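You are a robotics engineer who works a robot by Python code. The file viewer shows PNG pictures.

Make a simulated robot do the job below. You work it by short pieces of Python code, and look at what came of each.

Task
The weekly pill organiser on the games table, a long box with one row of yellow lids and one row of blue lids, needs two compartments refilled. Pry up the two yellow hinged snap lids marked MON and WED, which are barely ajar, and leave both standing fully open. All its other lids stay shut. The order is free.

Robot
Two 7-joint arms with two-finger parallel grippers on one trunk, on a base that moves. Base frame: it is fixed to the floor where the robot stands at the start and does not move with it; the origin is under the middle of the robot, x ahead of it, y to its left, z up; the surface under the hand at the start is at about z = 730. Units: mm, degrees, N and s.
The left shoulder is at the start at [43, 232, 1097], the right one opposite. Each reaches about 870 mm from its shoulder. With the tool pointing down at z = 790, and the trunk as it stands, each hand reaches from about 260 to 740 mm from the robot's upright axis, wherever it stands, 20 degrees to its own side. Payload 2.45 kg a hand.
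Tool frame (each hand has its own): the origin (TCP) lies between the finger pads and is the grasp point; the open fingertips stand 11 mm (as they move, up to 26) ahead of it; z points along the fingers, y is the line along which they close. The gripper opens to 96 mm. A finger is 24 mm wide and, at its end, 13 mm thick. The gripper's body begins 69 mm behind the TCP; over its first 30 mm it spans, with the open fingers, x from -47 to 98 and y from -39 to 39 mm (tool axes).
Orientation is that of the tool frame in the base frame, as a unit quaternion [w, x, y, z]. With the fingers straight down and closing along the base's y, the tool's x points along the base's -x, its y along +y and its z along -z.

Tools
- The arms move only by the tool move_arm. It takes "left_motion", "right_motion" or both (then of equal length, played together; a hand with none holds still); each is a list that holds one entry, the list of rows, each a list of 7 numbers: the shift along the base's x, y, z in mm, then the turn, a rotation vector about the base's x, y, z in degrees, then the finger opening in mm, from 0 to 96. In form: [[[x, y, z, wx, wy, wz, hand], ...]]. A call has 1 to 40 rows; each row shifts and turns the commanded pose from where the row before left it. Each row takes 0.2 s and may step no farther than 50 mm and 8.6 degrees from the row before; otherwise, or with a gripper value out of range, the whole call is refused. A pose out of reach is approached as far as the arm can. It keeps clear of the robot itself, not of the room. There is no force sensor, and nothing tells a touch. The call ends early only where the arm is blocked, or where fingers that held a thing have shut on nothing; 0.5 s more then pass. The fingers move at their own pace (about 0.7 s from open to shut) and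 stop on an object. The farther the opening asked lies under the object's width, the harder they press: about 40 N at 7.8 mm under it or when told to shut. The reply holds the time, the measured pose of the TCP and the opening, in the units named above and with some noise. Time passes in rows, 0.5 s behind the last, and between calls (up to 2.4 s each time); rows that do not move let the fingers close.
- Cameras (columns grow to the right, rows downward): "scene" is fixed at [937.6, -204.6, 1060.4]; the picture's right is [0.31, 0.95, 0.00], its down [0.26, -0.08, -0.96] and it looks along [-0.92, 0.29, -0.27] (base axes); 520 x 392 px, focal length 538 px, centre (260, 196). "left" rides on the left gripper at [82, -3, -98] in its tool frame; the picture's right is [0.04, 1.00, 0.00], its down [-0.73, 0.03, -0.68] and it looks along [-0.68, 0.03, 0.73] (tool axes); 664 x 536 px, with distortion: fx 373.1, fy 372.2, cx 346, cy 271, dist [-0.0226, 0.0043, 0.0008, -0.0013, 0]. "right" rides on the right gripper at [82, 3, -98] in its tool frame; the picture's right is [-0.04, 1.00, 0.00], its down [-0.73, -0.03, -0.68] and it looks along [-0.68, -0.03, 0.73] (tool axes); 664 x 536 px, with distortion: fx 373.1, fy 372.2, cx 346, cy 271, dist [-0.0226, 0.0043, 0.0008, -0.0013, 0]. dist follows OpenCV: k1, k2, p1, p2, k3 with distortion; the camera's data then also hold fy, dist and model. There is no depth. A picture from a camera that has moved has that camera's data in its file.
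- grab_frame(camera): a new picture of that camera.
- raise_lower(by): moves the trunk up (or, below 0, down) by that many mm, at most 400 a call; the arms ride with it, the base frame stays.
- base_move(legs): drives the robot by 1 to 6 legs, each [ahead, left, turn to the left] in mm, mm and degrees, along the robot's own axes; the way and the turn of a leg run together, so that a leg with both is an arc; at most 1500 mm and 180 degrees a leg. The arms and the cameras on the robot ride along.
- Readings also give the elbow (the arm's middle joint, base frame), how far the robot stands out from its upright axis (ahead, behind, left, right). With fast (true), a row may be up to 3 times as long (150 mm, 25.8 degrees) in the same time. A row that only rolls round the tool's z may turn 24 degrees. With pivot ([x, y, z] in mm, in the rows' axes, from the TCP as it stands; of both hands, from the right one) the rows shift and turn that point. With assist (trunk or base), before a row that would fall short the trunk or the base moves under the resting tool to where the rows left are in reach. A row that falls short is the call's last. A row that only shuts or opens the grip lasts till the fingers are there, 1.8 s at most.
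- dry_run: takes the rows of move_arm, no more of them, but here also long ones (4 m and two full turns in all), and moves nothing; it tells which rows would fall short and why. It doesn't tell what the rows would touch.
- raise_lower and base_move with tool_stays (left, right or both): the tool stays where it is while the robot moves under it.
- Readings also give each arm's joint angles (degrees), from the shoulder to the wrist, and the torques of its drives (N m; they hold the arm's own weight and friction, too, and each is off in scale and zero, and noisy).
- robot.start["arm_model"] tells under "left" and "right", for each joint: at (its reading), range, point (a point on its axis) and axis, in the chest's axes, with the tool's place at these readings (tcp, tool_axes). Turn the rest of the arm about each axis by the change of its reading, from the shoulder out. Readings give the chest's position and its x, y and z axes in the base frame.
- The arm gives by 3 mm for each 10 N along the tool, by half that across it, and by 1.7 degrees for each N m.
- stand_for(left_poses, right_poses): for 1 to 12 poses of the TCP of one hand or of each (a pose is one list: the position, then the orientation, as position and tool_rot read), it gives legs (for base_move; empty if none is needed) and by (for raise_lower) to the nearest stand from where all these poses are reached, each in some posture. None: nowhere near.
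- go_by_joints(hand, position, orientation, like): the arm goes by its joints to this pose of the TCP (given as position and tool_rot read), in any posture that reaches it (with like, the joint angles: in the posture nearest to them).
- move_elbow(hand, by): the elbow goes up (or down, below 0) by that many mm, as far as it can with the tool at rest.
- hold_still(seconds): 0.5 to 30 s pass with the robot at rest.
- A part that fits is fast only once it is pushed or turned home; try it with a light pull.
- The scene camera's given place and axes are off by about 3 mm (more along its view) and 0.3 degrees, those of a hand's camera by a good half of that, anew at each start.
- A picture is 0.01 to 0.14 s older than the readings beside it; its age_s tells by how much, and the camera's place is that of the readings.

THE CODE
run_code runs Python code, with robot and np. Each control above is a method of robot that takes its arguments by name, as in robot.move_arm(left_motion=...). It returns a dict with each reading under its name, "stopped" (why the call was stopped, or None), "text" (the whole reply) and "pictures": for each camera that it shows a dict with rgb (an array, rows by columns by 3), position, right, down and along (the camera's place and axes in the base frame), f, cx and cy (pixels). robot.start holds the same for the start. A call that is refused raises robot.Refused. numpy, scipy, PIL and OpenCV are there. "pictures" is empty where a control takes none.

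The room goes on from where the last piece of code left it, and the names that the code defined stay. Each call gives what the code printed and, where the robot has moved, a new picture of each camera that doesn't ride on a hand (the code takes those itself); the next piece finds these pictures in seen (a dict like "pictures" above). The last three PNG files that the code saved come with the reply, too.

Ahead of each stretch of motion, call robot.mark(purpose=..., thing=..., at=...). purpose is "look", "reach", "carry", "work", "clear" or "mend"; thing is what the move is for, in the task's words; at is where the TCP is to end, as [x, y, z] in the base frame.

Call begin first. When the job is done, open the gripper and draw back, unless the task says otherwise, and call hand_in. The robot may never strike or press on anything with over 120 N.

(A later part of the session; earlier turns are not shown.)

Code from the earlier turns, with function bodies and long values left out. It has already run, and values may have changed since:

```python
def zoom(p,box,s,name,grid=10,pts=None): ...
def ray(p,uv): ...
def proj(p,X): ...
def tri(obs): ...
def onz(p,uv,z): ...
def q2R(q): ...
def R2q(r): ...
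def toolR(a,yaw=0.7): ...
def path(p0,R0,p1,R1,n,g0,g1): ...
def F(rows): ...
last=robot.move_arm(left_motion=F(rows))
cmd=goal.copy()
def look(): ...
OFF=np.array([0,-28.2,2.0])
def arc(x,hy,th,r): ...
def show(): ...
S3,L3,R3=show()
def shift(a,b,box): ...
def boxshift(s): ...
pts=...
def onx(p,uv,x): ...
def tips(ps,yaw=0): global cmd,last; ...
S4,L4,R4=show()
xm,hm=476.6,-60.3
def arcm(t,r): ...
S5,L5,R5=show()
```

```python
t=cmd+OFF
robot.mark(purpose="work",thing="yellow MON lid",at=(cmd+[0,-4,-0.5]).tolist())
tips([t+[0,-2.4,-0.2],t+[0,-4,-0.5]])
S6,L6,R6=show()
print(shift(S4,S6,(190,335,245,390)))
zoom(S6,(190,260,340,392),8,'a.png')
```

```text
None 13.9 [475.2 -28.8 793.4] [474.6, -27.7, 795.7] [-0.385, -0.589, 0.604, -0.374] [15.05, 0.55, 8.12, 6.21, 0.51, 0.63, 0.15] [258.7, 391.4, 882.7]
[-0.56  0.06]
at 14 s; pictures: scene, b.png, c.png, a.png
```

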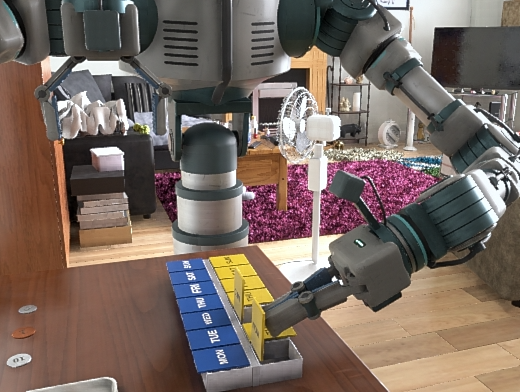

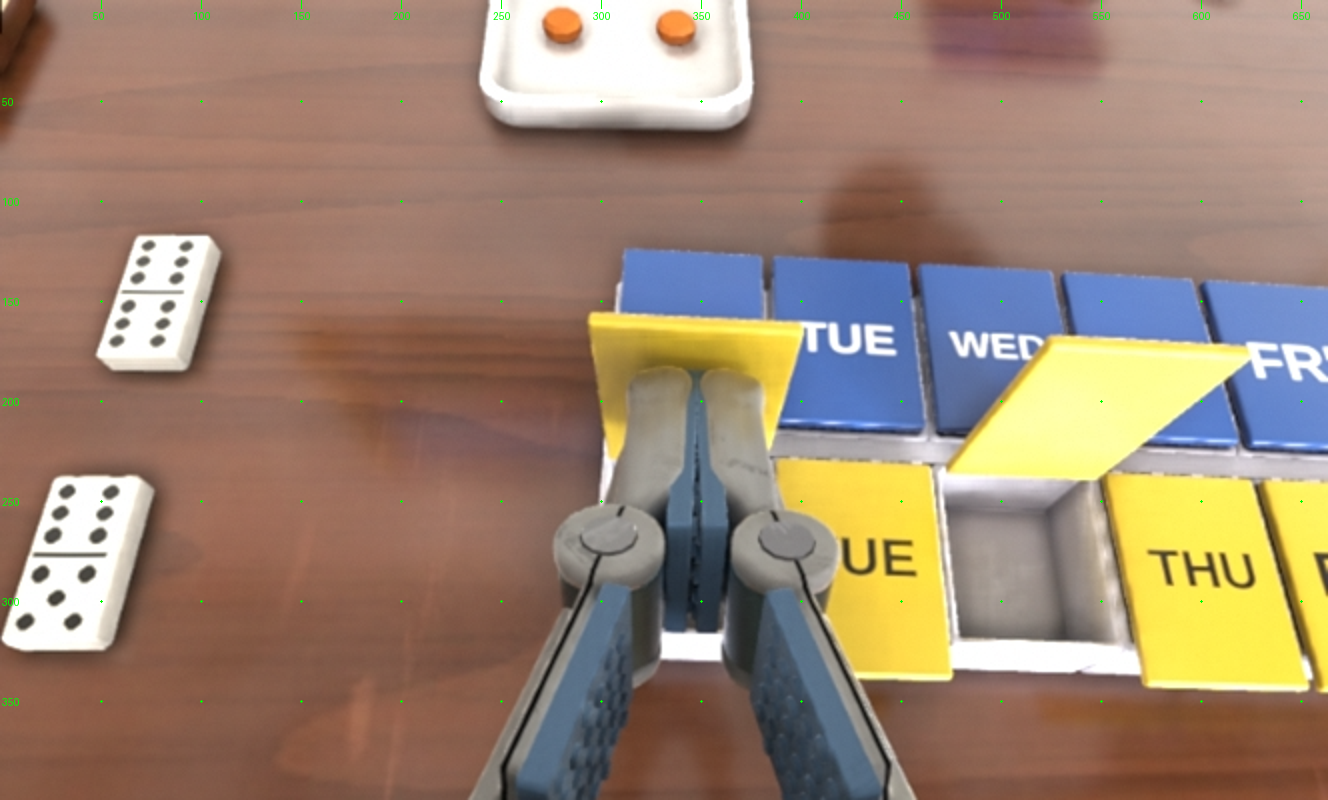

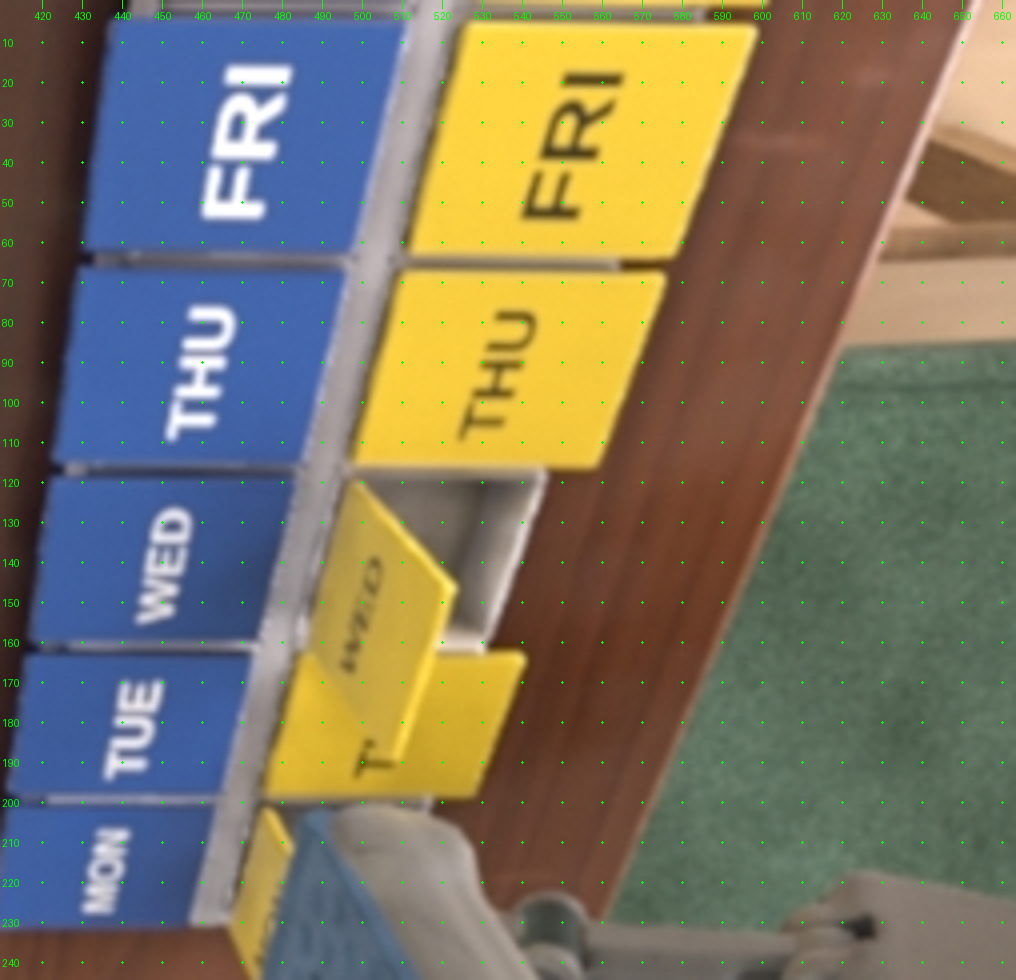

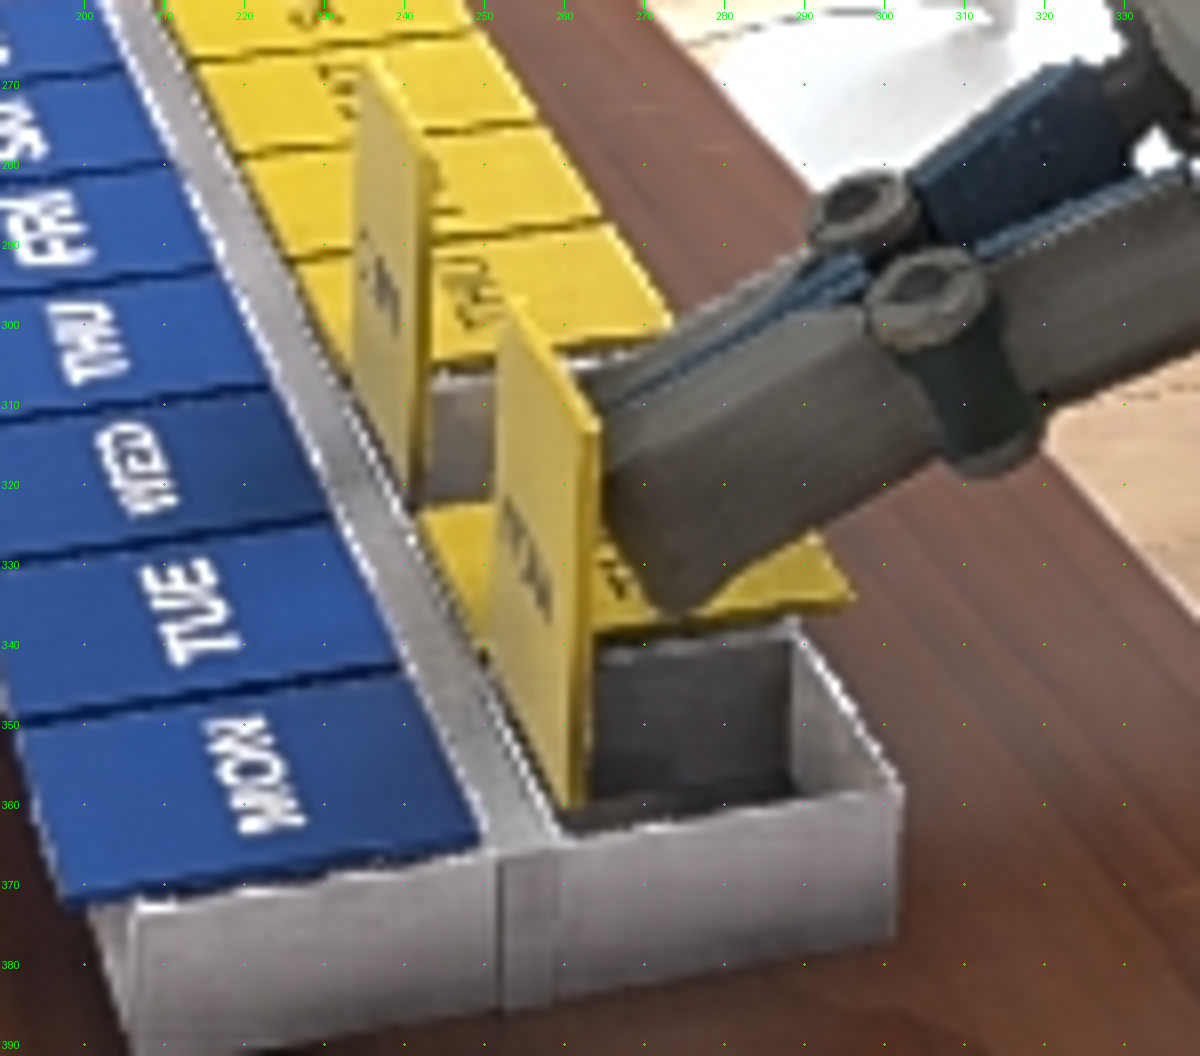

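```python
a,b=onx(S6,(260.2,360),493),onx(S6,(262,313),493);print(np.degrees(np.arctan2(b[2]-a[2],b[1]-a[1])))
rows=[[0,8,2,0,0,0,0],[-2,20,9,0,0,0,0],[-6,28,18,0,0,0,20],[-8,28,24,0,0,0,55],[-8,24,24,0,0,0,90],[-5,15,17,0,0,0,96],[-2,6,7,0,0,0,96]]
goal=cmd+np.sum(rows,0)[:3]
robot.mark(purpose="clear",thing="pill organiser",at=goal.tolist())
last=robot.move_arm(left_motion=F(rows));cmd=goal;print(last['text'])
S7,L7,R7=show()
print(shift(S4,S7,(190,335,245,390)))
zoom(S7,(155,240,340,392),7,'a.png')
```

```text
87.96936241017536
time_s: 16.2
left_position: [444.4, 100.2, 896.0]
left_tool_rot: [-0.386, -0.587, 0.606, -0.374]
left_opening: 95.9
left_joint angles: [48.1, 53.1, -47.7, 111.3, 116.5, -56.9, 121.8]
left_joint torques: [12.09, 4.03, 9.21, 3.76, 0.62, 0.58, 0.11]
left_elbow: [206.0, 495.1, 948.3]
right_position: [336.9, -180.1, 970.9]
right_tool_rot: [-0.001, 0.0, 1.0, 0.0]
right_opening: 96.1
right_joint angles: [79.1, 46.5, -53.3, 135.7, -80.9, 115.1, -92.6]
right_joint torques: [18.61, -3.17, 6.44, -0.65, 0.16, -0.16, 0.1]
right_elbow: [290.1, -462.4, 1039.3]
left joints allow a turn about the tool's z of: [300.0, -80.0]
trunk travel left (down, up): [-266.0, 301.0]
robot x, y, heading: [0.4, 2.1, 0.1]
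stands out: [515.0, 276.0, 575.0, 542.0]
chest position: [26.0, 1.6, 1099.0]
chest axes: [[0.9938, 0.0, -0.1113], [-0.0001, 1.0, -0.0004], [0.1113, 0.0004, 0.9938]]
[-0.62  0.06]
at 16 s; pictures: scene, b.png, c.png, a.png
```

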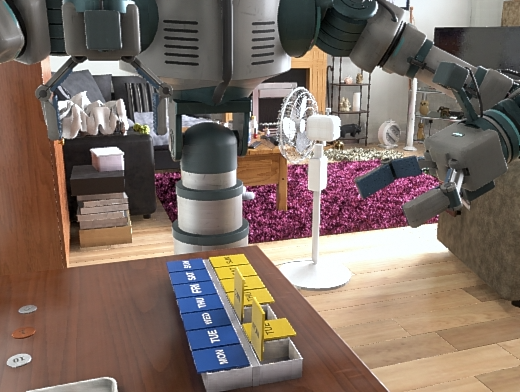

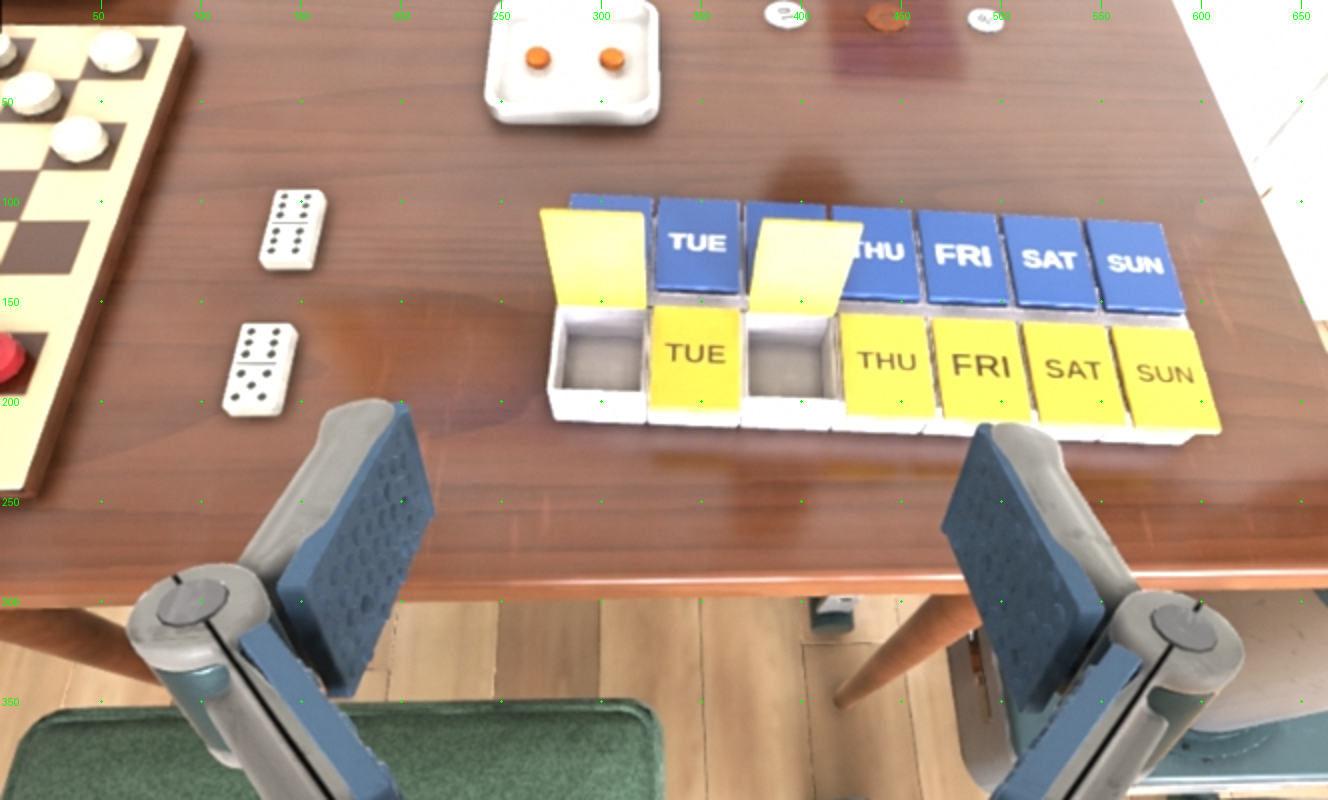

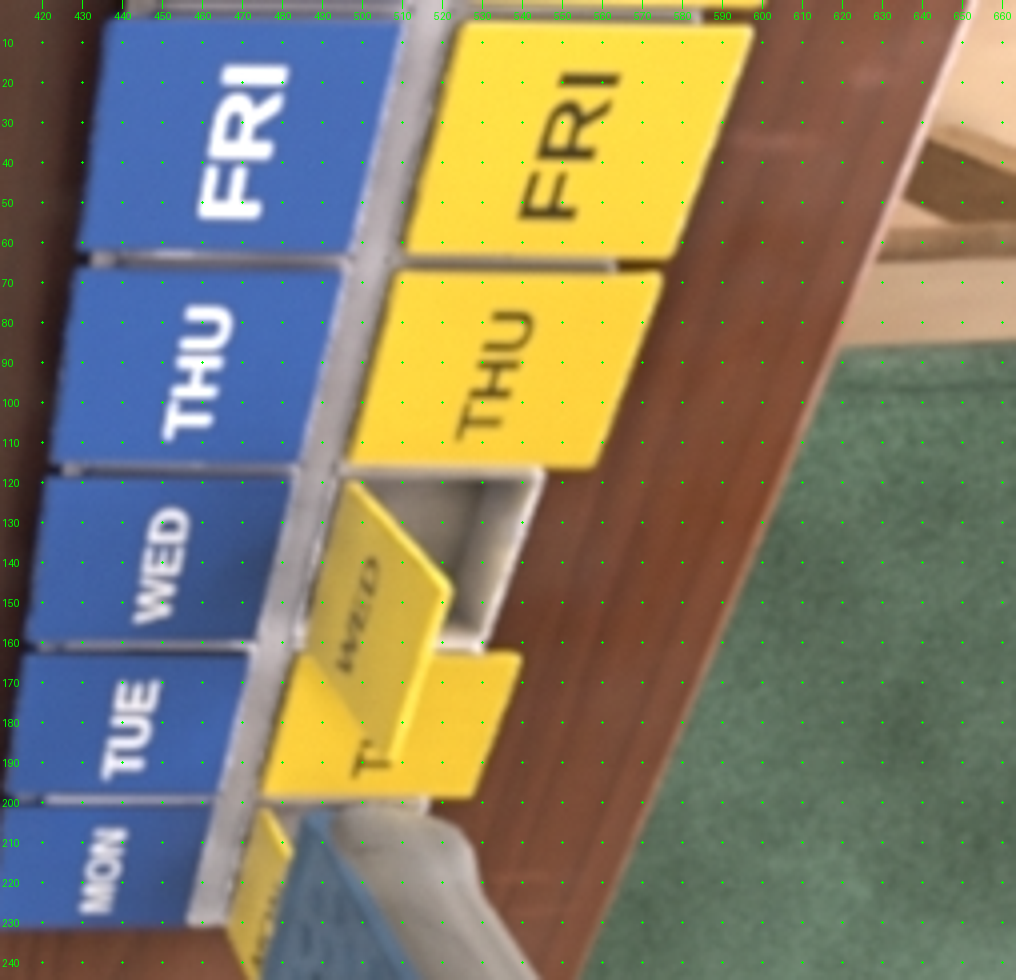

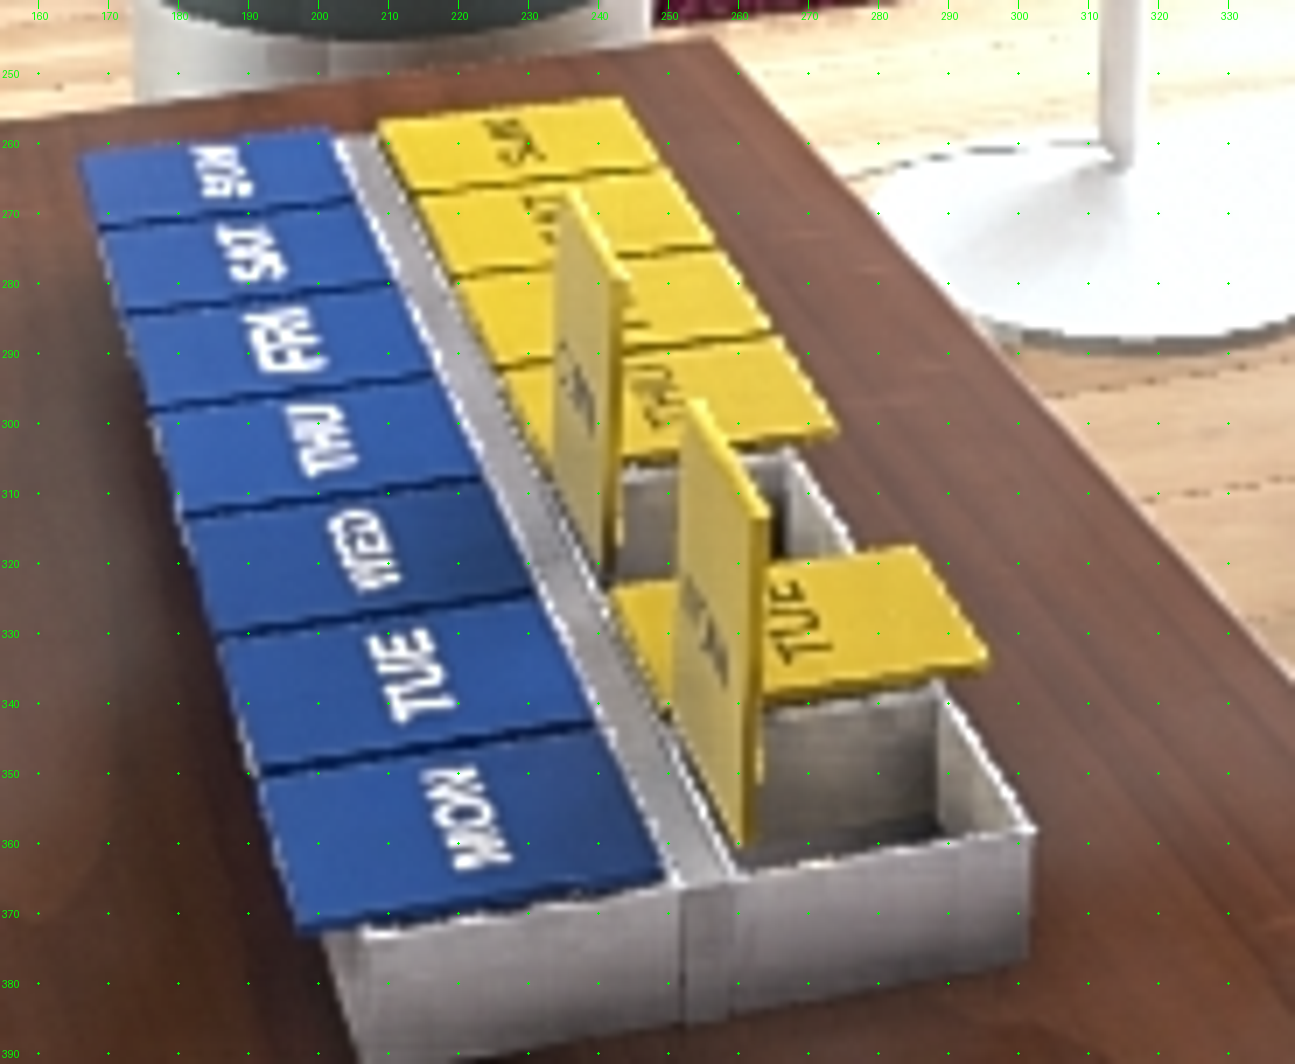

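Request:
hand_in()

```text
Handed in.
```

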